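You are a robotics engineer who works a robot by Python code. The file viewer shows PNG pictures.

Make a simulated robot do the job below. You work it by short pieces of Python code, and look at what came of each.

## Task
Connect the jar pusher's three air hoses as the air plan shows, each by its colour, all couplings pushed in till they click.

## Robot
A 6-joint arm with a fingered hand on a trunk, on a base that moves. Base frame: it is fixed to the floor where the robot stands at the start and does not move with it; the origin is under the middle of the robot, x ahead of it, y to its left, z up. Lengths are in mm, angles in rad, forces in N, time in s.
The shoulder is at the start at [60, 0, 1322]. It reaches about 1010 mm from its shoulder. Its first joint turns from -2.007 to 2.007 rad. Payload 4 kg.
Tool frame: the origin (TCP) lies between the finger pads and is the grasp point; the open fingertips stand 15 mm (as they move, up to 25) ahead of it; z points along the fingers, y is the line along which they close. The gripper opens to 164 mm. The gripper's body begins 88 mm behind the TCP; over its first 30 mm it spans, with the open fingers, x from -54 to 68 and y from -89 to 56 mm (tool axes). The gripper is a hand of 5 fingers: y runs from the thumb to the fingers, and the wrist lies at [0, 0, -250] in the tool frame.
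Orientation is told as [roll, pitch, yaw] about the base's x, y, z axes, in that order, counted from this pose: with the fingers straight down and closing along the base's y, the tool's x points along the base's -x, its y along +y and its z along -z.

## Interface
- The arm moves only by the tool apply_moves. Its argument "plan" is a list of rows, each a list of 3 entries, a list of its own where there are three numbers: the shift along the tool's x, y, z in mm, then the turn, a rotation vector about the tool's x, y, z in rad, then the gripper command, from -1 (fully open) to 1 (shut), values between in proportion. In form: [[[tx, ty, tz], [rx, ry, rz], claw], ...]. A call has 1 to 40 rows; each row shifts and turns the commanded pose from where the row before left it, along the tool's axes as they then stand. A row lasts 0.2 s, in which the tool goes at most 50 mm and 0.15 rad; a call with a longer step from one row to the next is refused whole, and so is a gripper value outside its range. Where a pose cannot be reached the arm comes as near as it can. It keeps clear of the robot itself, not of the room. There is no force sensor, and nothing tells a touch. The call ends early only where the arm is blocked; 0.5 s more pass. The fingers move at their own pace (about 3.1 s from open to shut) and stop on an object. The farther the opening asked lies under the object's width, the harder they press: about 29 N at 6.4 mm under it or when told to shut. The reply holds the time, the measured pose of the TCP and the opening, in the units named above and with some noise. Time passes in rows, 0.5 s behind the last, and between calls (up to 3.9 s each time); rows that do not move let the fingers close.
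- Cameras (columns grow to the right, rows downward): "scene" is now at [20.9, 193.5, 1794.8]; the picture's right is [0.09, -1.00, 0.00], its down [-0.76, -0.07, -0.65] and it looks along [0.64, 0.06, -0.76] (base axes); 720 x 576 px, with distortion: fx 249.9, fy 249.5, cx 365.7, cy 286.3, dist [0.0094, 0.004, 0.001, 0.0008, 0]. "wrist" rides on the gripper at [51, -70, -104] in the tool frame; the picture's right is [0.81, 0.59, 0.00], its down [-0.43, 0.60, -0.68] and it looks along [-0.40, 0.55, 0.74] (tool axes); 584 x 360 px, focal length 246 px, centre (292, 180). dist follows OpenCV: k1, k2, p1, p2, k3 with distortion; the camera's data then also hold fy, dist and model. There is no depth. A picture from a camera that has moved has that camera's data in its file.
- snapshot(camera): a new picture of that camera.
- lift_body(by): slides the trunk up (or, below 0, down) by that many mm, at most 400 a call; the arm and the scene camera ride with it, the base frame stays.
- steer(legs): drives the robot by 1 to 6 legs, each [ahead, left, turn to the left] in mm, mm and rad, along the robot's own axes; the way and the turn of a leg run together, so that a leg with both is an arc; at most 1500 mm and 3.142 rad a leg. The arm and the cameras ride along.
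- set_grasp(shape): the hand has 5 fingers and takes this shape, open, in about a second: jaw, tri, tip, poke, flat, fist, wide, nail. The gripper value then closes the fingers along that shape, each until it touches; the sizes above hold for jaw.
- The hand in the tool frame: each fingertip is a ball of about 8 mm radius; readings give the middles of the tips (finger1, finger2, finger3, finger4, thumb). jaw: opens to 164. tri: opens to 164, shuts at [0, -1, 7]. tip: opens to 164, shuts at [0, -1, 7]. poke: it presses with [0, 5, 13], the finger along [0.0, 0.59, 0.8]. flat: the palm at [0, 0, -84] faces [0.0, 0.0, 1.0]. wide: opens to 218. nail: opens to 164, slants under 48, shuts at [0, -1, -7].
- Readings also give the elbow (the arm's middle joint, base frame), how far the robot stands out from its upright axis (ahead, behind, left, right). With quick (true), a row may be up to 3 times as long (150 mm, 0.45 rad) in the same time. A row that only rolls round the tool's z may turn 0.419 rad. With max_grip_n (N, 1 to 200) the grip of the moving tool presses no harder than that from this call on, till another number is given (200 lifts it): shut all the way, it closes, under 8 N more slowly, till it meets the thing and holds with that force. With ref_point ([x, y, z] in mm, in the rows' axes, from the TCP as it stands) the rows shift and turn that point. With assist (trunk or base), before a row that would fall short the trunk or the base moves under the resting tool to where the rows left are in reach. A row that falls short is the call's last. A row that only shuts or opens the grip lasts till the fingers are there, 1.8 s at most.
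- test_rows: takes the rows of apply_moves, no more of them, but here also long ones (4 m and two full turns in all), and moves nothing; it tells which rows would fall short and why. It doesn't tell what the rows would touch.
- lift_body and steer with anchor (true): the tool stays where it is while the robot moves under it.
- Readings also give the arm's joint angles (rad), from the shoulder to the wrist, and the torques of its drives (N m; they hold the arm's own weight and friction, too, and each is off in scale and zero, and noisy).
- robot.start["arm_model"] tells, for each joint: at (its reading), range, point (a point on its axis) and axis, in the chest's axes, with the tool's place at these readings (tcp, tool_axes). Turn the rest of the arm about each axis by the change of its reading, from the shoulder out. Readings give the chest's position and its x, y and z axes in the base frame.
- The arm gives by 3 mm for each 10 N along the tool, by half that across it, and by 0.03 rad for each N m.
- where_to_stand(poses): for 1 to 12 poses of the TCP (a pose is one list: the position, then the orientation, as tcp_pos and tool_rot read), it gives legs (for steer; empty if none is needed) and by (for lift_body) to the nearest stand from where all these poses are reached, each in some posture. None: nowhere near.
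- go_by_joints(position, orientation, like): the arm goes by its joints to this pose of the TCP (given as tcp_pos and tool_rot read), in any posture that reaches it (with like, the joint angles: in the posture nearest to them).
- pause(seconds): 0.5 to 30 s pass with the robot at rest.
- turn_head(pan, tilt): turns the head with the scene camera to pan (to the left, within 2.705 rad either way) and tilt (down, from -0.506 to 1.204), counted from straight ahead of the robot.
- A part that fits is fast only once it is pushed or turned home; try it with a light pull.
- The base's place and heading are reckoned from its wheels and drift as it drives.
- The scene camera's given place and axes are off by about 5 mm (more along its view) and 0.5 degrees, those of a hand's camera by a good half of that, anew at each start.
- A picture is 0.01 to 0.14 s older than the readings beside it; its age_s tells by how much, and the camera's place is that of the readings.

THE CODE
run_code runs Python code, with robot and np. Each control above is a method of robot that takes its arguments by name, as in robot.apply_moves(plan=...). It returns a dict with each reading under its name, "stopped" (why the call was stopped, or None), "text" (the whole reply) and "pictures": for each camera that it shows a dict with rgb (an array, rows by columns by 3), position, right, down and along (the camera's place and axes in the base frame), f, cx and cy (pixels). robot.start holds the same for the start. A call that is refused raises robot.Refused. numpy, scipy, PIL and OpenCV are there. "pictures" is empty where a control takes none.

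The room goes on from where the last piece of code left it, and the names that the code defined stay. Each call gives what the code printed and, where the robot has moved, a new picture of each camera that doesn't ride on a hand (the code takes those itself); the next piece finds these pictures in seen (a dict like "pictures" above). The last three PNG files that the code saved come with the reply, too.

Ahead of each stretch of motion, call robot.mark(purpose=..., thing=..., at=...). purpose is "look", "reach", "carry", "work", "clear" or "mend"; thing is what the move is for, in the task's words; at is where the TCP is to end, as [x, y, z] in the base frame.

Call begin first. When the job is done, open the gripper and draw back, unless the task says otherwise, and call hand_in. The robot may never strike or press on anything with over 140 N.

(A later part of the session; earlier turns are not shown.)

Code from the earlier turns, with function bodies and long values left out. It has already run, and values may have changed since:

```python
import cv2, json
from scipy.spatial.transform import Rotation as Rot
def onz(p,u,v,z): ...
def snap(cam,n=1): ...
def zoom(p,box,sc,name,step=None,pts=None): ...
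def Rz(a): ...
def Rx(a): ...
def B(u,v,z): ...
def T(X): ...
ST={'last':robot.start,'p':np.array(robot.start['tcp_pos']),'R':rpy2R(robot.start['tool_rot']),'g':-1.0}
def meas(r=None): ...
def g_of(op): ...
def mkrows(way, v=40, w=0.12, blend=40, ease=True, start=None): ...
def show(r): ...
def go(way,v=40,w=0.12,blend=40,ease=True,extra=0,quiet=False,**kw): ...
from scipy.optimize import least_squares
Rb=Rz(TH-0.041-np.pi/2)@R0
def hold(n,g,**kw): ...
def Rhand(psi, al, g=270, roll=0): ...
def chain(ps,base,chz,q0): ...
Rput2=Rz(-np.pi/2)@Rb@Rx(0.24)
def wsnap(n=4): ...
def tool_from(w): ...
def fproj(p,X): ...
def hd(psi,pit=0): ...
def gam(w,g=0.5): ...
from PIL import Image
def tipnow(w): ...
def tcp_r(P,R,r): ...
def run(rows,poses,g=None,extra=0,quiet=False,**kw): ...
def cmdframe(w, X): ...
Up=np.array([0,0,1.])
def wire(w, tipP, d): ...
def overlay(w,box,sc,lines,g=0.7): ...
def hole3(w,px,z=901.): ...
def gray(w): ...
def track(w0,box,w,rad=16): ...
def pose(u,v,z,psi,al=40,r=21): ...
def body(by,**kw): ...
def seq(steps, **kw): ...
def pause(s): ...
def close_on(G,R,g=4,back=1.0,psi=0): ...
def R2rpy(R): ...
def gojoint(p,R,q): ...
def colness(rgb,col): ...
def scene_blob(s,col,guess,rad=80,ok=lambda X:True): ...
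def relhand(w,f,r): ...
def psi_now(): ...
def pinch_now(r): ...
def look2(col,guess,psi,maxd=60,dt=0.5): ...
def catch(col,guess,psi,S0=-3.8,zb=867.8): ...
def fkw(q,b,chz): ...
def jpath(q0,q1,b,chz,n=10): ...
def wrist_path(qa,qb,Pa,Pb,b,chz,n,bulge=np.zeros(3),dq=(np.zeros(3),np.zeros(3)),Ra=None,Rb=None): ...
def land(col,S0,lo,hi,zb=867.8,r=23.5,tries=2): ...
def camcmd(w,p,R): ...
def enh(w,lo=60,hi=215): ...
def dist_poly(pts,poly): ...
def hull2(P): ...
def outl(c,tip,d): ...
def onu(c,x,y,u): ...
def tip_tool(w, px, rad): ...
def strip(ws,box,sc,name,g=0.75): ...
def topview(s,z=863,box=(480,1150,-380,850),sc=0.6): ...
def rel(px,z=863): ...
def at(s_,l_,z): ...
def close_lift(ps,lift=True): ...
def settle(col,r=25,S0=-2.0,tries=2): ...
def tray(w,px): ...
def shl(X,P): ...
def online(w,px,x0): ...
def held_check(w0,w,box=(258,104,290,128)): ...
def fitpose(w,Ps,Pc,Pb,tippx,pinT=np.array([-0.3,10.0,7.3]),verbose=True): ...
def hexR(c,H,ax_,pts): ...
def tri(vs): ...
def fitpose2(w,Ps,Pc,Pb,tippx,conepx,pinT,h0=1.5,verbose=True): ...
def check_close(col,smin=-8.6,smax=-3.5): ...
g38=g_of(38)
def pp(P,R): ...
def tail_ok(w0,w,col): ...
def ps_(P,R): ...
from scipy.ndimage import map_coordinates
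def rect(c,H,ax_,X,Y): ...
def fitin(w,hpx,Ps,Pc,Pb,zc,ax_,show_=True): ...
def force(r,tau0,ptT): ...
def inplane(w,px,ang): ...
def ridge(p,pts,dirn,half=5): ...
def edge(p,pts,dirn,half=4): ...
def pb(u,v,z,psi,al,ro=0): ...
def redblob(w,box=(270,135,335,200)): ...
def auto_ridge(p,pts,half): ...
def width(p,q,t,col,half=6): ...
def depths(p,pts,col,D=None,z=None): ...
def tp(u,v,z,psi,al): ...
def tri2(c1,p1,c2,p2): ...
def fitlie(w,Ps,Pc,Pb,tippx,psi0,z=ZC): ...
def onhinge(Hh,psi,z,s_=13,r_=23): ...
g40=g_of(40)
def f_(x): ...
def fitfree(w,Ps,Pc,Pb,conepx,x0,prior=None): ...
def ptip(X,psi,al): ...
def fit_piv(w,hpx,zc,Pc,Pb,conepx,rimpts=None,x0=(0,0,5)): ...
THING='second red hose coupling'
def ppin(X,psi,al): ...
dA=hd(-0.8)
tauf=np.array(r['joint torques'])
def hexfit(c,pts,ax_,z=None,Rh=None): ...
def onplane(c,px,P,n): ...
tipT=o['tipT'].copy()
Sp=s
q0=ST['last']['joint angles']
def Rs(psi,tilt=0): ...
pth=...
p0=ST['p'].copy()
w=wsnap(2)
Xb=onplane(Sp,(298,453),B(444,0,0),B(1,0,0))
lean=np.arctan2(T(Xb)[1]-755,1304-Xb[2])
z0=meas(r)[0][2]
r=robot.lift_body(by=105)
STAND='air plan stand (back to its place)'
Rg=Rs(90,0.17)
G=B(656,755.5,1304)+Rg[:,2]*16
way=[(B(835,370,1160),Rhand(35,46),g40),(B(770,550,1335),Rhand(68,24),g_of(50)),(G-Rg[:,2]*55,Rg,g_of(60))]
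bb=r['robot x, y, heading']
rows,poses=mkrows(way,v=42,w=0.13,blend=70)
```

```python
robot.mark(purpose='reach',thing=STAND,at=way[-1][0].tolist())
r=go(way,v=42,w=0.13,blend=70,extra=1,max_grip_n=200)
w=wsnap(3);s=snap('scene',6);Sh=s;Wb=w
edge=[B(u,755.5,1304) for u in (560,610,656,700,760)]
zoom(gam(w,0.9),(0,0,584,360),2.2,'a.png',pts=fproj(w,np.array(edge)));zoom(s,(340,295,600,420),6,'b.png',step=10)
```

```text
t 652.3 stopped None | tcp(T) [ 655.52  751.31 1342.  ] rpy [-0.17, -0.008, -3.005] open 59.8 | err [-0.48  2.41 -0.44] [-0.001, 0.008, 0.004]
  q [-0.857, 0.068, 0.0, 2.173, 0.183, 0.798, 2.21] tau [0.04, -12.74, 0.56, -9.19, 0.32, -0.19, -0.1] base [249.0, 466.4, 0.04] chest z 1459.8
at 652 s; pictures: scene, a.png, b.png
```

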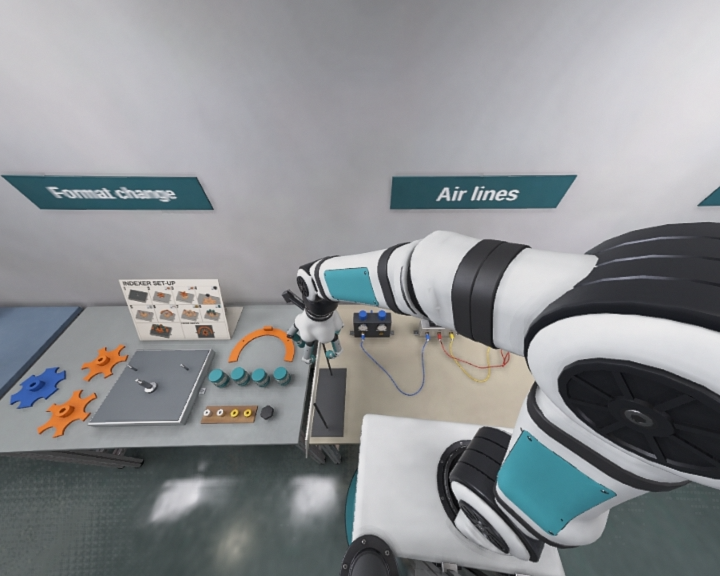

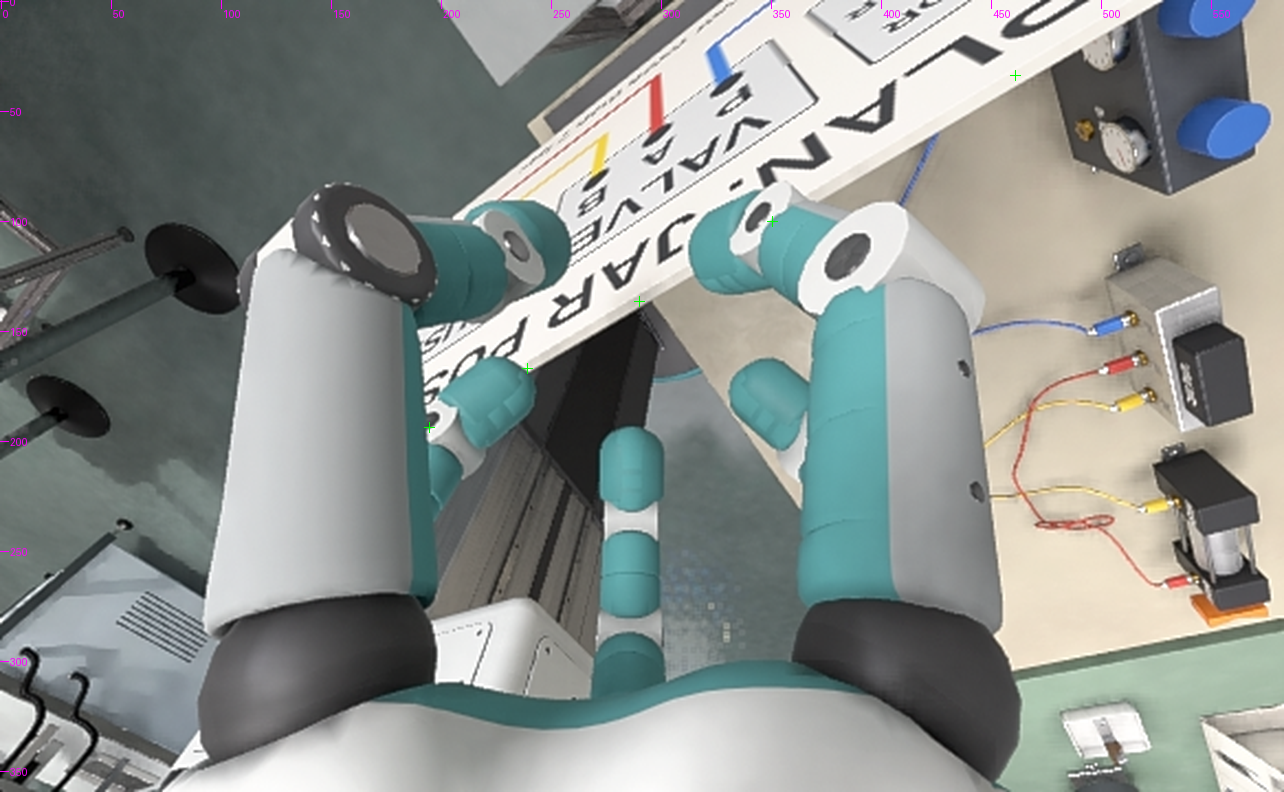

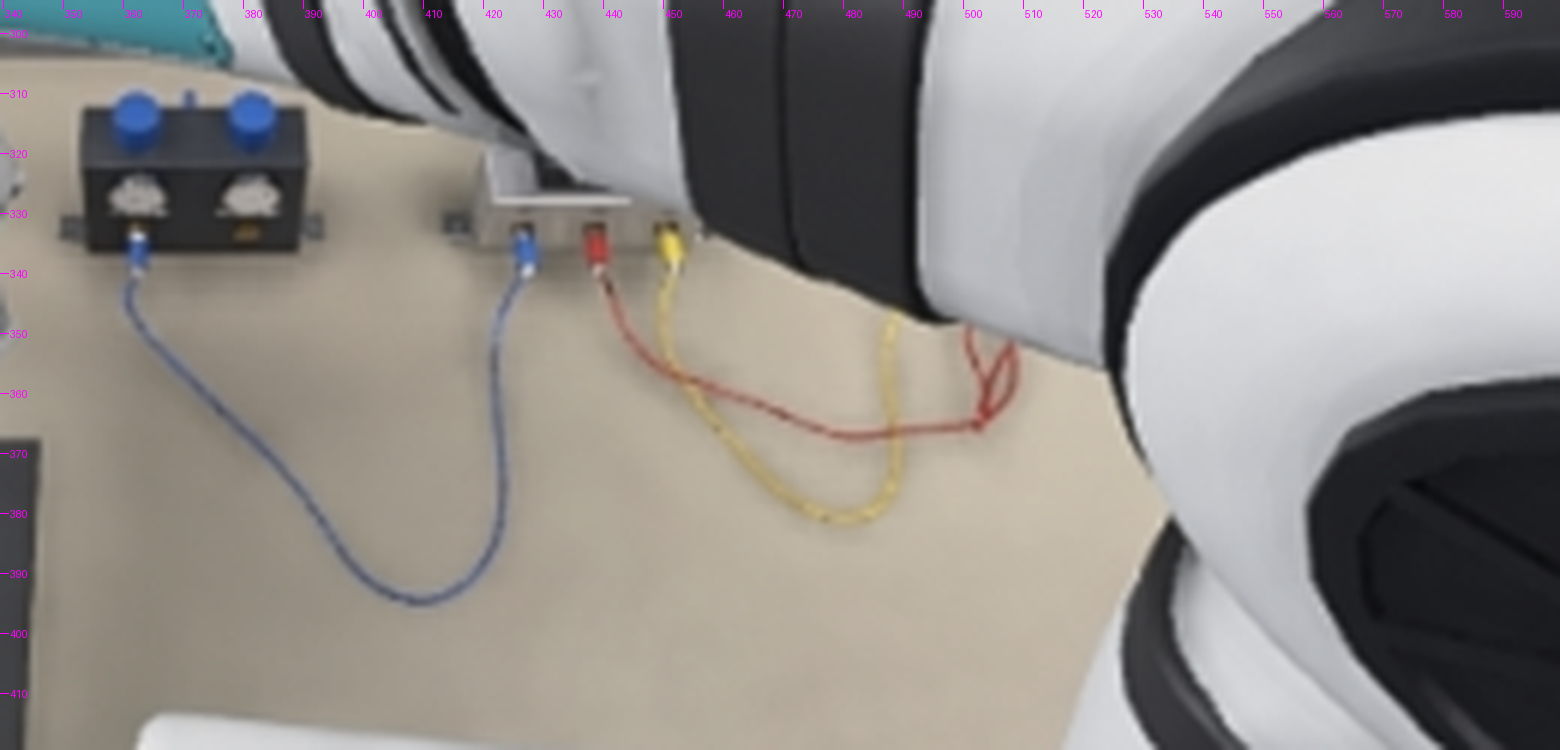

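```python
for nm,L in dict(blue=[(422,350),(422.3,360),(423,372),(422.5,382),(420,389),(414,393.7),(409,394.6)],yellow=[(450.5,350),(453,358),(459,366),(466,374),(473,379.5),(480,381),(486,379),(488.5,372),(488,360)],red=[(446,354),(453,357.5),(465,362),(478,366.8),(488,366.8),(502,365.3)]).items():
    print(nm,[T(onz(s,*px,862))[:2].round().tolist() for px in L])
print('reg',[T(onz(s,*px,902)).round().tolist() for px in [(362.5,333.2),(380.5,333.2)]],'foot',T(onz(s,346,367.6,864)).round())
for px in [(241,167),(290,137),(380,83),(461,36),(520,3)]: print(T(onz(w,*px,1304)).round(1))
```

```text
blue [[867.0, 362.0], [819.0, 368.0], [764.0, 374.0], [721.0, 382.0], [692.0, 397.0], [674.0, 425.0], [670.0, 445.0]]
yellow [[867.0, 231.0], [828.0, 229.0], [791.0, 211.0], [755.0, 189.0], [732.0, 166.0], [726.0, 138.0], [734.0, 110.0], [764.0, 90.0], [819.0, 74.0]]
red [[847.0, 256.0], [831.0, 228.0], [809.0, 180.0], [788.0, 128.0], [788.0, 84.0], [795.0, 21.0]]
reg [[932.0, 637.0, 902.0], [932.0, 553.0, 902.0]] foot [783. 709. 864.]
[ 611.   754.7 1304. ]
[ 655.7  755.1 1304. ]
[ 718.1  755.2 1304. ]
[ 759.8  754.5 1304. ]
[ 784.3  753.6 1304. ]
at 652 s; pictures: none, as the robot has not moved
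```

```python
G=B(656,754.8,1304)+Rg[:,2]*17
robot.mark(purpose='reach',thing=STAND,at=G.tolist())
r=go([(G-Rg[:,2]*25,Rg,g_of(50)),(G,Rg,g_of(34))],v=14,blend=5,max_grip_n=200,quiet=True)
w0=wsnap(1);tau_a=np.array(r['joint torques'])
r=hold(2,1.0,max_grip_n=200);print(np.round(r['fingertips'],1).tolist(),force(r,tau_a,np.zeros(3))[0])
w=wsnap(4);Wg=w;tau_g=np.array(r['joint torques']);Pg,Rgm=tool_from(w)
Image.fromarray(np.vstack([gam(w0,.9),gam(w,.9)])).resize((1168,1440),Image.LANCZOS).save('a.png')
```

```text
t 656.1 stopped None | tcp(T) [ 654.82  760.38 1284.6 ] rpy [-0.172, -0.011, -3.003] open 3.5 | err [-1.18  2.71 -2.65] [0.0, 0.011, 0.006]
  q [-0.871, 0.185, 0.0, 2.199, 0.218, 0.651, 2.175] tau [0.72, -15.38, 0.19, -8.97, -0.06, 0.05, -0.12] base [249.0, 466.5, 0.04] chest z 1459.9
[[6.2, 2.1, 9.7], [6.7, 14.5, 3.8], [-7.1, 14.6, 4.1], [-6.0, 2.5, 9.8], [0.1, -5.3, 6.0]] [ 0.3 -1.5  3.1]
at 656 s; pictures: scene, a.png
```

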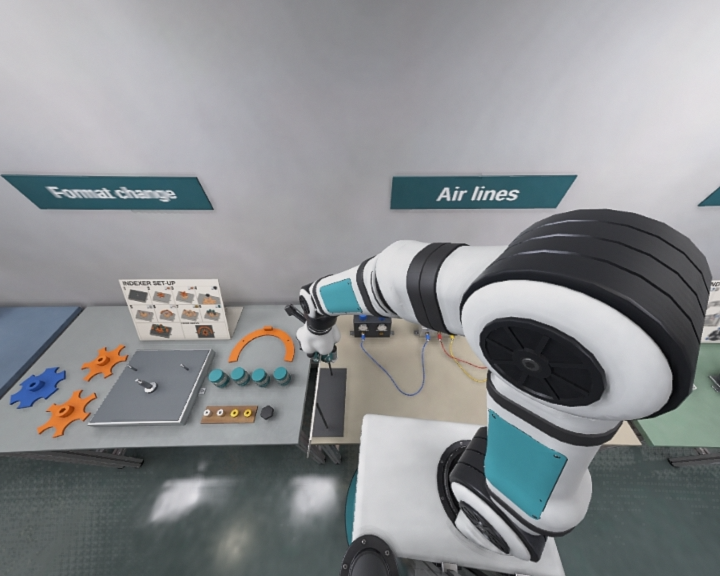

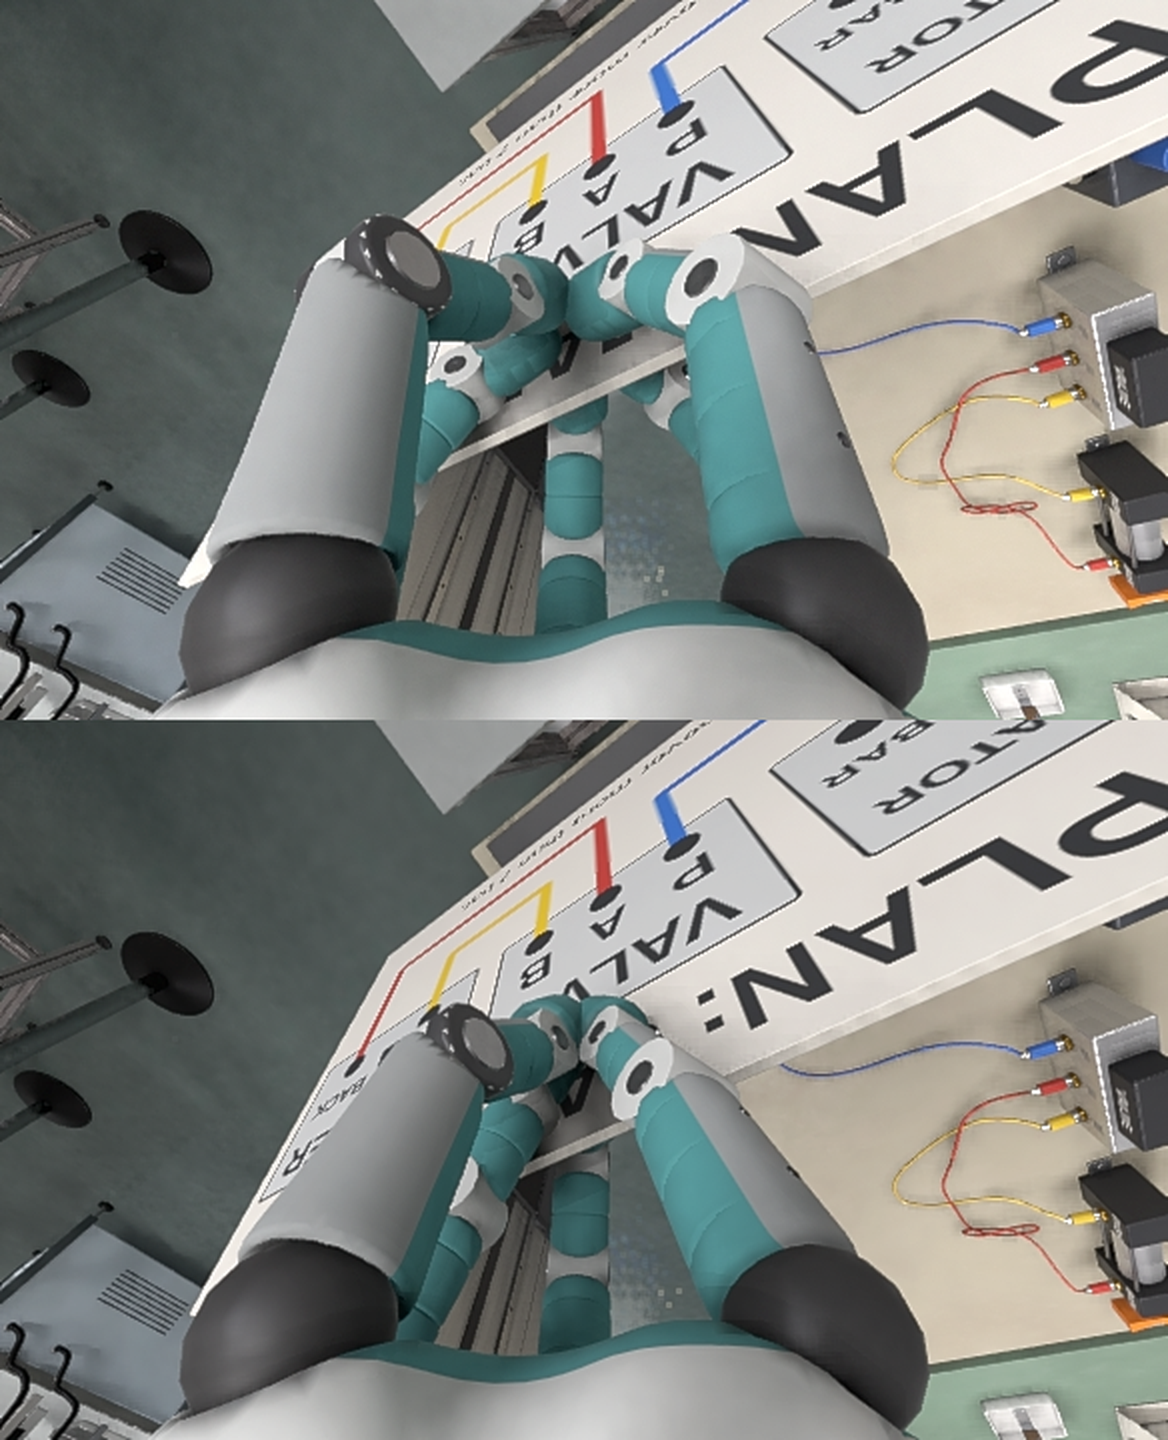

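```python
robot.mark(purpose='carry',thing=STAND,at=(G+Up*30).tolist())
r=go([(G+Up*12+B(0,3,0),Rs(90,0.21),1.0),(G+Up*30+B(6,0,0),Rs(90,0.24),1.0)],v=7,w=0.03,blend=5,max_grip_n=200);print(np.round(r['fingertips'],1).tolist(),force(r,tau_g,np.zeros(3))[0])
w=wsnap(3);s=snap('scene',3)
# board pose from the print on it
from scipy.ndimage import gaussian_filter
TOP0=B(656,757,1304);eD=B(0,np.sin(0.176),-np.cos(0.176));eU=B(1,0,0);nB=B(0,np.cos(0.176),np.sin(0.176))
aa,dd=np.meshgrid(np.arange(-60,130,1.5),np.arange(12,300,1.5));PB=TOP0+nB*2+aa.ravel()[:,None]*eU+dd.ravel()[:,None]*eD
def grey(w,sg): return gaussian_filter(w['rgb'].astype(float)[...,1],sg)
def okmask(px,poly):
    m=np.zeros((360,584),np.uint8);cv2.fillPoly(m,[np.array(poly,np.int32)],1);x=np.round(px).astype(int);ok=(x[:,0]>2)&(x[:,0]<581)&(x[:,1]>2)&(x[:,1]<357)
    o=np.zeros(len(px),bool);o[ok]=m[x[ok,1],x[ok,0]]>0;return o
px0=fproj(Wb,PB);ok0=okmask(px0,[(200,0),(584,0),(584,75),(200,85)])
def boardpose(w,x0=np.zeros(6),ref=None):
    p,Rm=tool_from(w);M0=Rm@Rgm.T
    def place(x,P): 
        Q=Rot.from_rotvec(x[:3]/400).as_matrix()@M0;return (P-Pg)@Q.T+p+x[3:],Q
    x=np.array(x0,float)
    for sg in (4,2,1):
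        a=grey(Wb,sg);b_=grey(w,sg);px=fproj(w,place(x,PB)[0]);ok=ok0&okmask(px,[(200,4),(580,4),(580,120),(200,125)]);P=PB[ok][::3]
        A=map_coordinates(a,px0[ok][::3,::-1].T,order=1);A=(A-A.mean())/A.std()
        def f(x):
            q=fproj(w,place(x,P)[0]);Bv=map_coordinates(b_,q[:,::-1].T,order=1,mode='nearest');return (Bv-Bv.mean())/Bv.std()-A
        so=least_squares(f,x,jac=lambda x:np.stack([(f(x+e)-f(x-e))/0.4 for e in np.eye(6)*.2],1),max_nfev=30);x=so.x
    FT=np.array([B(783,828,859.5),B(783,708.5,859.5),B(523,708.5,859.5),B(523,828.5,859.5)])
    F,Q=place(x,FT);return x,F,Q,round(float(np.sqrt((so.fun**2).mean())),3)
for nm,ww in (('w0',w0),('grip',Wg),('lift',w)):
    x,F,Q,e=boardpose(ww,[0,0,0,0,-5,0]);print(nm,x.round(1),e,[T(a).round(1).tolist() for a in F],T(Rot.from_matrix(Q).as_rotvec()*1000).round(1))
zoom(gam(w,.9),(0,0,584,360),2,'a.png');zoom(s,(280,280,420,460),6,'b.png')
```

```text
t 658.0 stopped None | tcp(T) [ 661.71  759.16 1313.6 ] rpy [-0.242, -0.011, -3.009] open 3.5 | err [-0.29  1.48 -3.65] [0.001, 0.011, -0.0]
  q [-0.831, 0.119, 0.0, 2.204, 0.298, 0.682, 2.089] tau [0.25, -16.35, 0.3, -11.84, 0.61, -0.36, -0.16] base [249.0, 466.5, 0.04] chest z 1460.0
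[[6.2, 2.1, 9.7], [6.5, 15.6, 5.0], [-5.9, 16.0, 3.8], [-5.9, 2.8, 8.6], [0.1, -5.3, 6.0]] [-0.   3.7  3.3]
w0 [ 3.2  0.3  1.5  0.4 -2.3 -3. ] 0.187 [[783.5, 827.3, 857.2], [784.0, 707.8, 856.8], [524.0, 706.7, 856.3], [523.5, 826.7, 856.7]] [ 3.2 -1.9  4.1]
grip [ 7.2  1.1  1.6  1.1 -8.4 -2.3] 0.177 [[782.5, 827.7, 858.5], [783.0, 708.3, 856.3], [523.0, 707.2, 856.4], [522.5, 827.2, 858.6]] [18.2  0.4  4. ]
lift [ 41.1  22.1  31.4  10.7 -26.7 -34.6] 1.131 [[770.1, 881.9, 867.8], [778.0, 764.5, 846.8], [518.9, 745.2, 856.8], [511.0, 863.0, 877.9]] [175.1  45.   70.9]
at 659 s; pictures: scene, a.png, b.png
```

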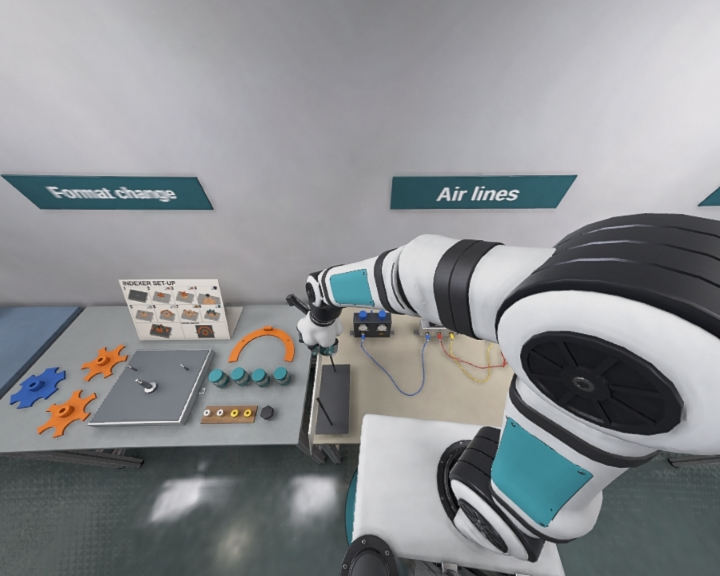

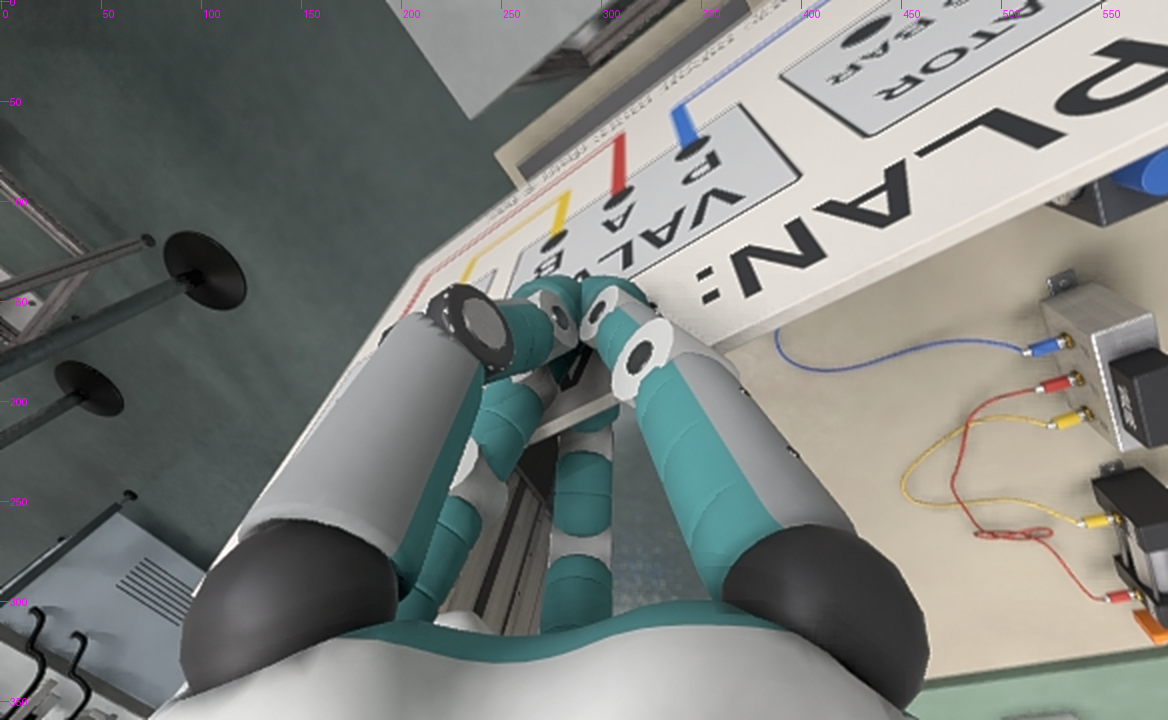

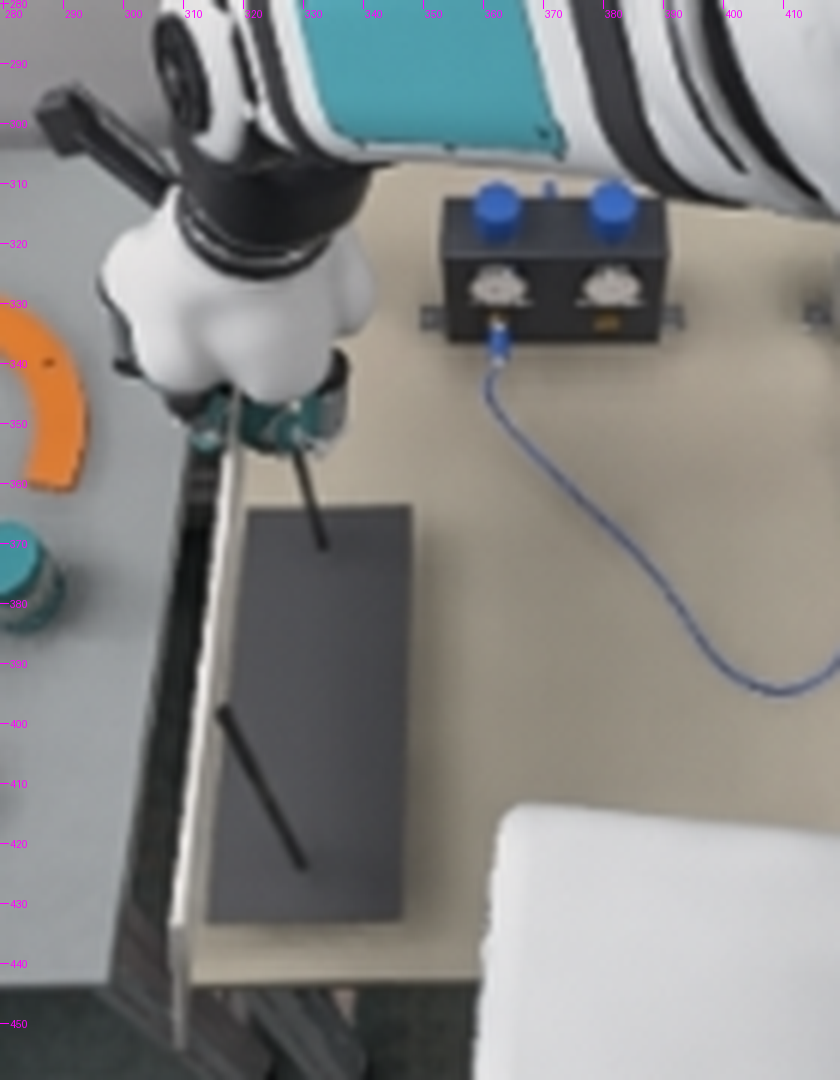

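```python
D0=[onplane(Wb,px,TOP0+nB*2,nB) for px in [(330.5,38),(299,60.5),(271.5,81),(371,44),(397,28.5),(299.5,34)]]
D1=[(346.5,74),(309.5,98.5),(277,120),(400.5,87.5),(434,68.5),(312,66)]
def init(w,D1):
    p,Rm=tool_from(w);M0=Rm@Rgm.T
    def f(x): Q=Rot.from_rotvec(x[:3]/400).as_matrix()@M0;return (fproj(w,(np.array(D0)-Pg)@Q.T+p+x[3:])-D1).ravel()
    so=least_squares(f,np.zeros(6),jac=lambda x:np.stack([(f(x+e)-f(x-e))/0.4 for e in np.eye(6)*.2],1));print(so.x.round(1),so.fun.round(1));return so.x
x0=init(w,D1);x,F,Q,e=boardpose(w,x0);XB=x;print(x.round(1),e,[T(a).round(1).tolist() for a in F],T(Rot.from_matrix(Q).as_rotvec()*1000).round(1))
print([T(onz(s,*px,890)).round().tolist() for px in [(320.7,364.2),(348.2,363.8),(346.5,432.8),(314,433)]])
```

```text
[-36.4  -6.4   8.7   0.7  -7.6  -2. ] [-0.1  0.  -0.1 -0.3  0.7  0.  -1.1 -0.4  1.   0.5 -0.3  0.2]
[-36.9  -4.9   9.6   1.1  -7.5  -2.9] 0.155 [[787.9, 811.3, 883.7], [790.0, 691.8, 886.9], [530.1, 687.3, 887.4], [528.0, 807.2, 884.2]] [-26.9   1.5  17.6]
[[788.0, 817.0, 890.0], [790.0, 699.0, 890.0], [529.0, 694.0, 890.0], [529.0, 812.0, 890.0]]
at 659 s; pictures: none, as the robot has not moved
```

```python
way=[(B(690,740,1342),Rs(106,.27),1.0),(B(712,630,1345),Rs(138,.30),1.0),(B(690,450,1338),Rs(166,.34),1.0),(B(655,290,1322),Rs(176,.37),1.0),(B(652,232,1302),Rs(178,.37),1.0)]
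bb=ST['last']['robot x, y, heading'];cz=ST['last']['chest position'][2]
for x in chain([(ST['p'],ST['R'])]+[a[:2] for a in way],bb,cz,ST['last']['joint angles']): print(x)
rows,poses=mkrows(way,v=22,w=0.055,blend=60);print(len(rows))
for p,Rr,_ in poses[::3]:
    v=T(Rr@np.array([0,-1.,0]));a=np.degrees(np.arctan2(v[1],v[0]));n=hd(a);t=hd(a+90)
    ends=[p+t*sg*212+n*k for sg in (1,-1) for k in (0,50)];rb=[(Rz(-bb[2])@(e-[bb[0],bb[1],0]))[:2] for e in ends]
    cl=min(np.hypot(max(e[0]-167,0),max(abs(e[1])-210,0)) for e in rb)
    ft=[T(p+n*(10+k)+t*sg*130)[:2].round().tolist() for sg in (1,-1) for k in (60,-60)]
    print(T(p).round().tolist(),round(a),'chest clearance',round(cl),'foot',ft)
```

```text
([-0.73, 0.13, 0.0, 2.12, 0.35, 0.83, 1.7], 'minlim', 0.37, 'jump', 0.04, 'err', 0, 'elbow', [435.0, 474.0, 1805.0], 'wrist', [708.0, 676.0, 1583.0])
([-0.47, 0.14, 0.0, 2.1, 0.31, 1.06, 0.93], 'minlim', 0.35, 'jump', 0.08, 'err', 0, 'elbow', [449.0, 456.0, 1804.0], 'wrist', [767.0, 581.0, 1584.0])
([-0.11, 0.1, 0.0, 2.19, 0.09, 1.19, 0.21], 'minlim', 0.22, 'jump', 0.07, 'err', 0, 'elbow', [439.0, 424.0, 1808.0], 'wrist', [771.0, 430.0, 1574.0])
([0.26, 0.13, 0.0, 2.2, -0.11, 1.17, -0.22], 'minlim', 0.22, 'jump', 0.04, 'err', 0, 'elbow', [445.0, 394.0, 1805.0], 'wrist', [745.0, 284.0, 1555.0])
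([0.38, 0.21, 0.0, 2.16, -0.17, 1.12, -0.34], 'minlim', 0.25, 'jump', 0.01, 'err', 0, 'elbow', [467.0, 371.0, 1797.0], 'wrist', [742.0, 229.0, 1535.0])
37
[664.0, 756.0, 1319.0] 91 chest clearance 125 foot [[533.0, 824.0], [535.0, 704.0], [793.0, 829.0], [795.0, 709.0]]
[678.0, 747.0, 1332.0] 99 chest clearance 87 foot [[539.0, 795.0], [558.0, 677.0], [795.0, 837.0], [815.0, 719.0]]
[691.0, 729.0, 1341.0] 109 chest clearance 38 foot [[545.0, 754.0], [584.0, 640.0], [792.0, 837.0], [830.0, 723.0]]
[698.0, 699.0, 1343.0] 118 chest clearance 18 foot [[551.0, 700.0], [607.0, 594.0], [780.0, 822.0], [836.0, 716.0]]
[705.0, 667.0, 1344.0] 127 chest clearance 15 foot [[559.0, 645.0], [631.0, 549.0], [766.0, 802.0], [838.0, 706.0]]
[709.0, 631.0, 1344.0] 136 chest clearance 42 foot [[568.0, 585.0], [655.0, 502.0], [748.0, 774.0], [835.0, 691.0]]
[706.0, 581.0, 1343.0] 146 chest clearance 68 foot [[575.0, 513.0], [674.0, 445.0], [721.0, 727.0], [821.0, 660.0]]
[699.0, 521.0, 1341.0] 155 chest clearance 94 foot [[580.0, 433.0], [689.0, 382.0], [690.0, 669.0], [799.0, 618.0]]
[690.0, 461.0, 1338.0] 164 chest clearance 122 foot [[588.0, 355.0], [703.0, 322.0], [659.0, 605.0], [774.0, 573.0]]
[679.0, 399.0, 1333.0] 169 chest clearance 134 foot [[586.0, 285.0], [704.0, 262.0], [635.0, 540.0], [752.0, 518.0]]
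[665.0, 336.0, 1327.0] 173 chest clearance 152 foot [[580.0, 216.0], [699.0, 201.0], [611.0, 474.0], [730.0, 459.0]]
[654.0, 274.0, 1316.0] 177 chest clearance 135 foot [[577.0, 148.0], [697.0, 141.0], [592.0, 408.0], [712.0, 401.0]]
[652.0, 232.0, 1302.0] 178 chest clearance 131 foot [[578.0, 105.0], [697.0, 100.0], [587.0, 364.0], [707.0, 360.0]]
at 659 s; pictures: none, as the robot has not moved
```

```python
way=[(B(745,752,1348),Rs(108,.27),1.0),(B(765,665,1350),Rs(142,.29),1.0),(B(715,470,1340),Rs(168,.33),1.0),(B(660,295,1322),Rs(176,.37),1.0),(B(652,232,1302),Rs(178,.37),1.0)]
cs=chain([(ST['p'],ST['R'])]+[a[:2] for a in way],bb,cz,ST['last']['joint angles']);ml=min(c_[2] for c_ in cs)
rows,poses=mkrows(way,v=22,w=0.055,blend=60);cls=[];um=0
for p,Rr,_ in poses:
    v=T(Rr@np.array([0,-1.,0]));a=np.degrees(np.arctan2(v[1],v[0]));n=hd(a);t=hd(a+90)
    ends=[p+t*sg*212+n*k for sg in (1,-1) for k in (0,50)];rb=[(Rz(-bb[2])@(e-[bb[0],bb[1],0]))[:2] for e in ends]
    cls.append(min(np.hypot(max(e[0]-167,0),max(abs(e[1])-210,0)) for e in rb));um=max(um,max(T(p+n*(10+k)+t*sg*130)[0] for sg in (1,-1) for k in (60,-60)))
print(len(rows),'clearance',round(min(cls)),'foot max u',round(um),'joint margin',ml)
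assert min(cls)>60 and ml>0.12 and um<905
robot.mark(purpose='carry',thing=STAND,at=way[-1][0].tolist())
r=run(rows,poses,extra=2,max_grip_n=200) if len(rows)<=38 else run(rows,poses,max_grip_n=200)
print(np.round(r['fingertips'],1).tolist())
w=wsnap(1);s=snap('scene',2)
x,F,Q,e=boardpose(w,XB+[-30,0,0,0,0,0]);print(x.round(1),e,[T(a).round(1).tolist() for a in F])
zoom(gam(w,.9),(0,0,584,360),2,'a.png');zoom(s,(380,280,600,440),6,'b.png')
```

```text
40 clearance 57 foot max u 890 joint margin 0.21
Traceback (most recent call last):
  File "code374", line 9, in <module>
    assert min(cls)>60 and ml>0.12 and um<905
           ^^^^^^^^^^^^^^^^^^^^^^^^^^^^^^^^^^
AssertionError
at 659 s; pictures: none, as the robot has not moved
```

```python
robot.mark(purpose='carry',thing=STAND,at=way[-1][0].tolist())
r=run(rows,poses,max_grip_n=200)
print(np.round(r['fingertips'],1).tolist())
w=wsnap(1);s=snap('scene',2)
x,F,Q,e=boardpose(w,XB+[-25,0,0,0,0,0]);print(x.round(1),e,[T(a).round(1).tolist() for a in F])
zoom(gam(w,.9),(0,0,584,360),2,'a.png');zoom(s,(380,280,600,440),6,'b.png')
```

```text
t 667.3 stopped None | tcp(T) [ 652.36  232.24 1296.9 ] rpy [-0.376, 0.0, -1.479] open 3.5 | err [ 0.36  0.24 -5.1 ] [-0.001, 0.006, -0.006]
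  q [0.391, 0.227, 0.0, 2.149, -0.175, 1.114, -0.34] tau [-0.24, -16.65, 0.26, -10.02, -0.48, 1.47, -0.13] base [249.0, 466.4, 0.04] chest z 1460.0
[[6.2, 2.1, 9.7], [5.8, 15.9, 3.7], [-5.2, 15.8, 4.1], [-4.6, 2.1, 9.0], [0.1, -5.3, 6.0]]
[-65.5  14.5  28.6  13.8  -5.9  11.8] 1.124 [[490.0, 286.4, 901.7], [605.7, 285.2, 871.5], [613.1, 28.2, 910.0], [497.0, 29.3, 940.3]]
at 668 s; pictures: scene, a.png, b.png
```

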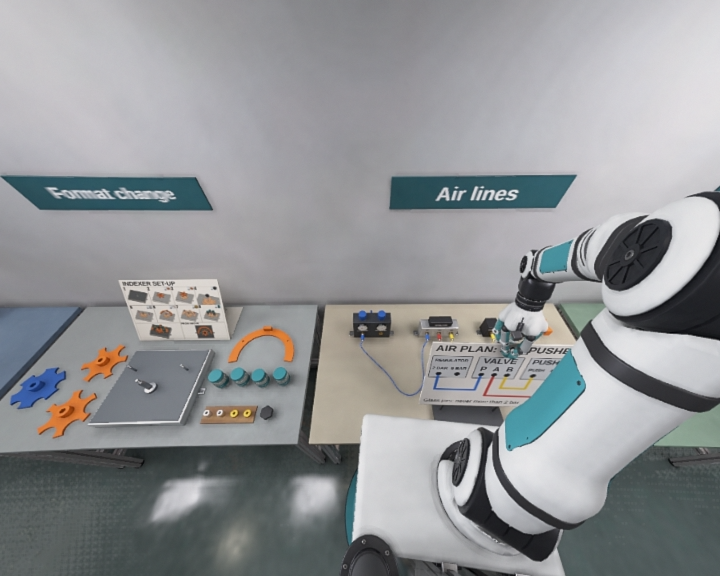

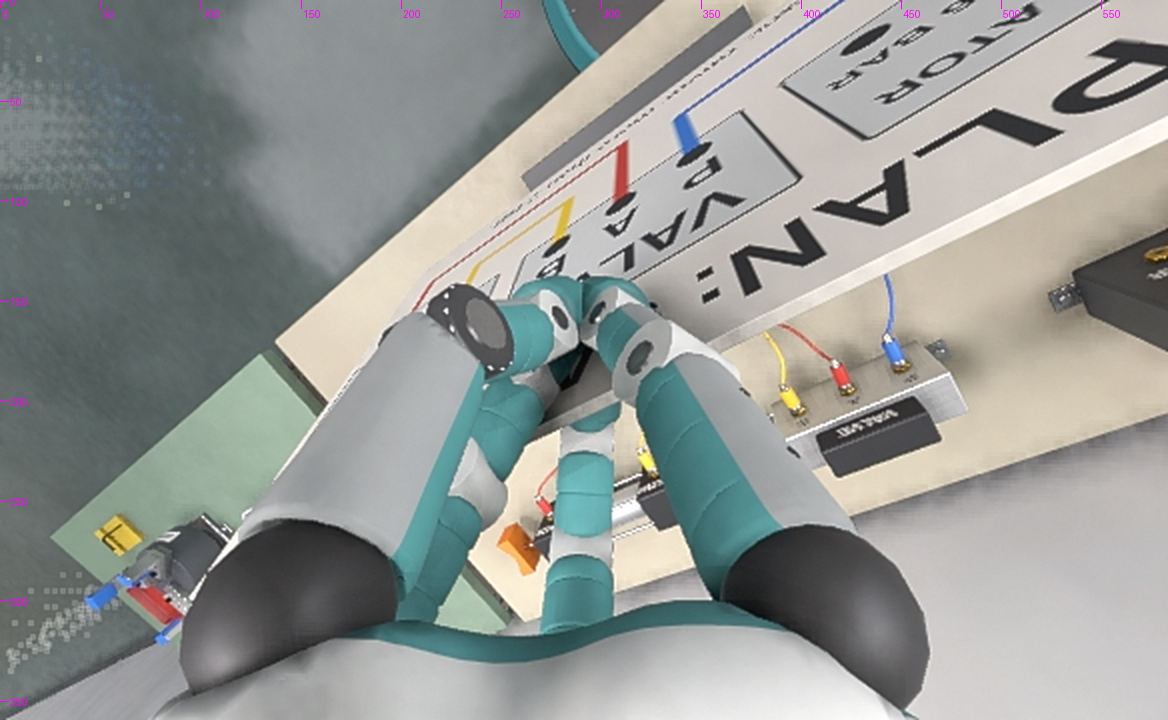

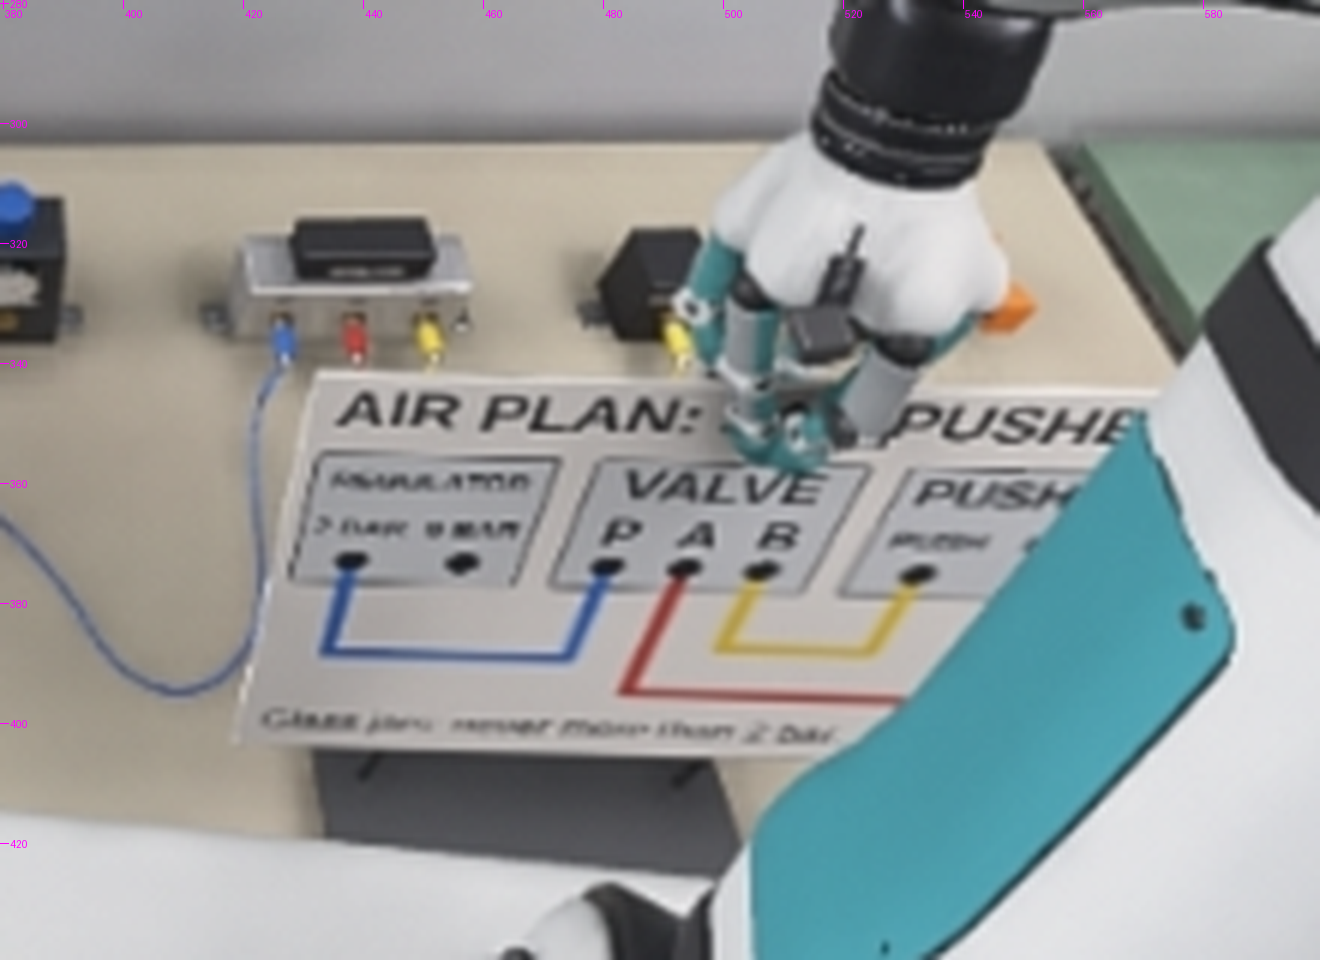

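```python
FT=np.array([B(783,828,859.5),B(783,708.5,859.5),B(523,708.5,859.5),B(523,828.5,859.5)])
def boardpose(w,x0,sgs=(3,1.5,1)):
    p,Rm=tool_from(w);M0=Rm@Rgm.T
    def place(x,P): 
        Q=M0@Rot.from_rotvec(x[:3]/400).as_matrix();return (P-Pg)@Q.T+p+M0@x[3:],Q
    x=np.array(x0,float)
    for sg in sgs:
        a=grey(Wb,sg);b_=grey(w,sg);px=fproj(w,place(x,PB)[0]);ok=ok0&okmask(px,[(200,4),(580,4),(580,120),(200,125)]);P=PB[ok][::3]
        A=map_coordinates(a,px0[ok][::3,::-1].T,order=1);A=(A-A.mean())/A.std()
        def f(x):
            q=fproj(w,place(x,P)[0]);Bv=map_coordinates(b_,q[:,::-1].T,order=1,mode='nearest');return (Bv-Bv.mean())/Bv.std()-A
        so=least_squares(f,x,jac=lambda x:np.stack([(f(x+e)-f(x-e))/0.4 for e in np.eye(6)*.2],1),max_nfev=30);x=so.x
    F,Q=place(x,FT);return x,F,Q,round(float(np.sqrt((so.fun**2).mean())),3)
def rep(w,x0):
    x,F,Q,e=boardpose(w,x0);Ft=np.array([T(a) for a in F]);tl=(Ft[[0,3],2].mean()-Ft[[1,2],2].mean())/120;ro=(Ft[[0,1],2].mean()-Ft[[2,3],2].mean())/260
    print('x',x.round(1),e,'FL RL RR FR',Ft.round(1).tolist(),'tilt %.4f roll %.4f'%(tl,ro));return x,Ft,tl,ro
w=wsnap(4);XB2,Ft,tl,ro=rep(w,XB+[-6,0,0,0,0,0])
print([T(onz(w,*px,872)).round().tolist() for px in [(372.5,3),(260,86.5)]])
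```

```text
x [-46.4  -3.3  10.    1.3  -8.   -2.7] 0.293 FL RL RR FR [[559.7, 363.4, 876.6], [678.7, 361.0, 866.5], [673.4, 101.1, 865.2], [553.9, 103.5, 875.4]] tilt 0.0848 roll 0.0049
[[561.0, 369.0, 872.0], [549.0, 109.0, 872.0]]
at 668 s; pictures: none, as the robot has not moved
```

```python
Rl=Rs(178,.29);P=ST['p']+B(-6,0,-7)
robot.mark(purpose='carry',thing=STAND,at=P.tolist())
r=go([(P,Rl,1.0)],v=2.5,w=0.02,extra=1,max_grip_n=200);tau_h=np.array(r['joint torques'])
w=wsnap(4);XB3,Ft,tl,ro=rep(w,XB2+[4,0,0,0,0,0])
zoom(gam(w,.9),(220,0,420,120),6,'a.png')
```

```text
t 669.4 stopped None | tcp(T) [ 645.19  232.19 1291.5 ] rpy [-0.298, -0.001, -1.469] open 3.5 | err [-0.81  0.19 -3.5 ] [-0.002, 0.008, 0.004]
  q [0.414, 0.173, 0.0, 2.22, -0.161, 1.019, -0.374] tau [-0.08, -15.37, 0.34, -10.35, -0.3, 1.14, -0.08] base [249.0, 466.4, 0.04] chest z 1460.0
x [-40.4  -2.2  10.2   1.3  -8.1  -2.8] 0.344 FL RL RR FR [[576.1, 361.4, 863.3], [695.6, 360.0, 860.3], [692.5, 100.0, 859.9], [572.6, 101.4, 863.0]] tilt 0.0253 roll 0.0014
at 669 s; pictures: scene, a.png
```

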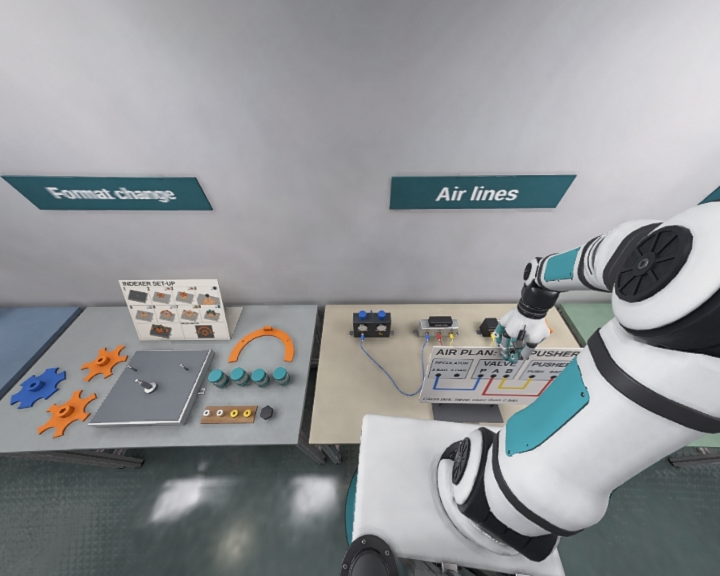

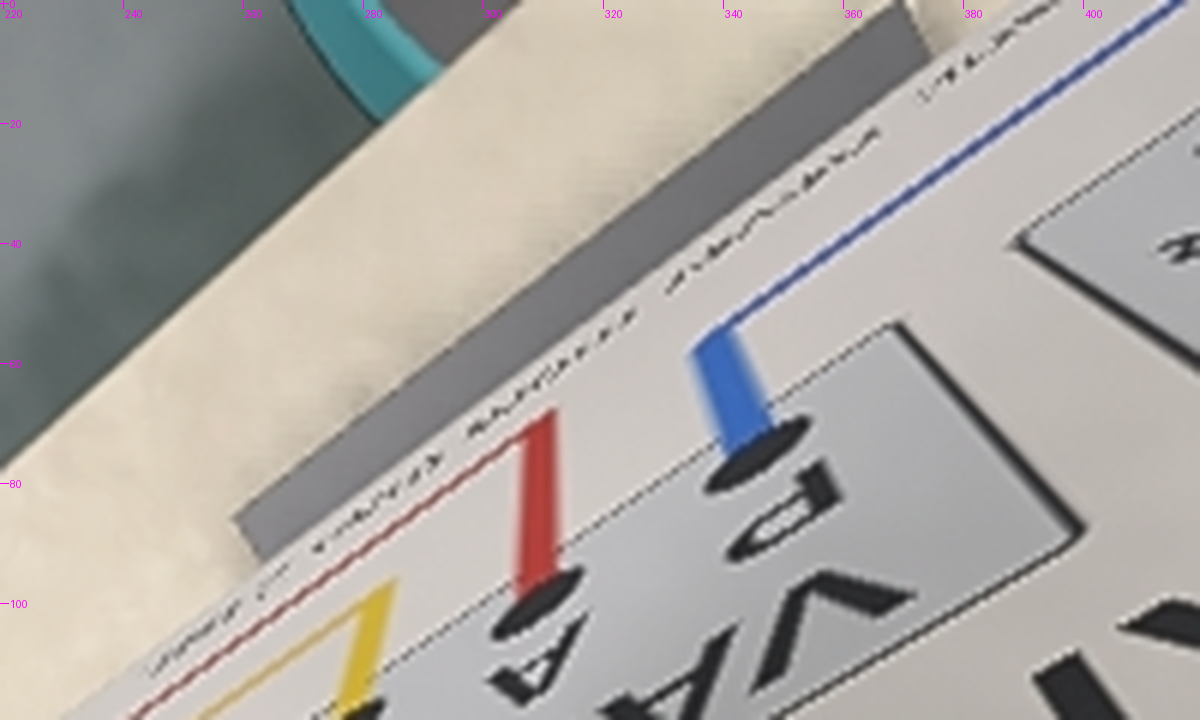

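```python
robot.mark(purpose='carry',thing=STAND,at=(ST['p']+B(100,0,-3)).tolist())
def step(du,dz,dv=0,n=2):
    global XB3
    p0=ST['p'].copy();r=seq([(p0+B(du,dv,dz)*(i+1)/n,None,1.0) for i in range(n)],max_grip_n=200,quiet=True)
    w=wsnap(2);XB3,F,Q,e=boardpose(w,XB3,(2,1));Ft=np.array([T(a) for a in F]);tl=(Ft[[0,3],2].mean()-Ft[[1,2],2].mean())/120
    print('cmd',T(ST['p']).round(1),'x',XB3.round(1),'rear u %.1f z %.1f/%.1f tilt %.4f'%(Ft[[1,2],0].mean(),Ft[1,2],Ft[2,2],tl),'F',force(r,tau_h,np.zeros(3))[0]);return XB3[0],tl,w
x00=XB3[0]
for i in range(4):
    x0_,tl,w=step(4,-1.1)
    if x0_>x00+1.5: break
```

```text
cmd [ 650.   232.  1293.9] x [-41.   -2.3  10.3   1.3  -8.1  -2.6] rear u 700.6 z 860.0/859.8 tilt 0.0225 F [-0.1  0.2 -0.4]
cmd [ 654.   232.  1292.8] x [-42.4  -2.3   9.9   1.3  -8.   -2.7] rear u 704.4 z 859.1/859.1 tilt 0.0203 F [0.2 0.3 0.2]
cmd [ 658.   232.  1291.7] x [-43.   -2.5  10.2   1.2  -8.   -2.6] rear u 712.6 z 858.6/858.6 tilt 0.0162 F [0.  0.2 0.6]
cmd [ 662.   232.  1290.6] x [-42.   -2.1   9.7   1.3  -8.   -2.7] rear u 712.5 z 857.5/857.5 tilt 0.0215 F [0.6 0.4 0.5]
at 673 s; pictures: scene
```

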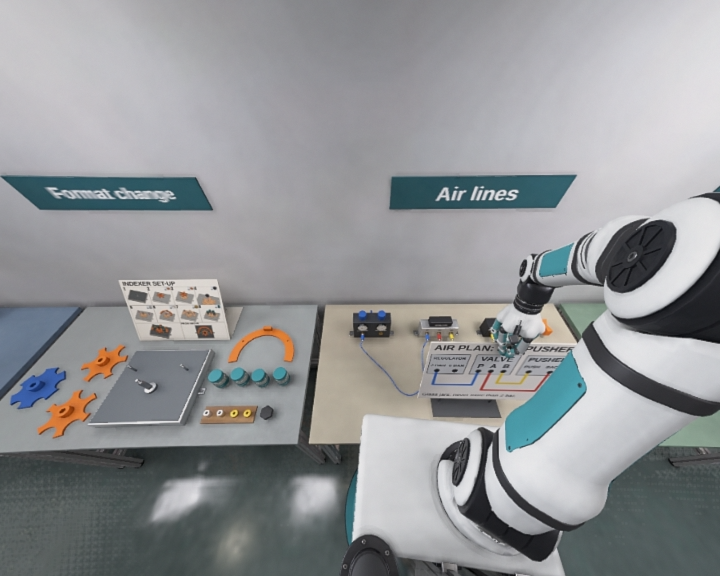

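```python
x0_,tl,w=step(4,-0.4)
w=wsnap(3);XB3,Ft,tl,ro=rep(w,XB3)
```

```text
cmd [ 666.   232.  1290.2] x [-38.3  -1.4  11.    1.4  -8.2  -2.8] rear u 713.1 z 855.6/856.1 tilt 0.0320 F [ 0.4  0.5 -0.2]
x [-38.4  -1.5  11.2   1.3  -8.1  -2.7] 0.318 FL RL RR FR [[594.9, 359.2, 859.5], [714.3, 358.1, 855.7], [712.0, 98.1, 856.1], [592.0, 99.2, 859.9]] tilt 0.0319 roll -0.0016
at 674 s; pictures: scene
```

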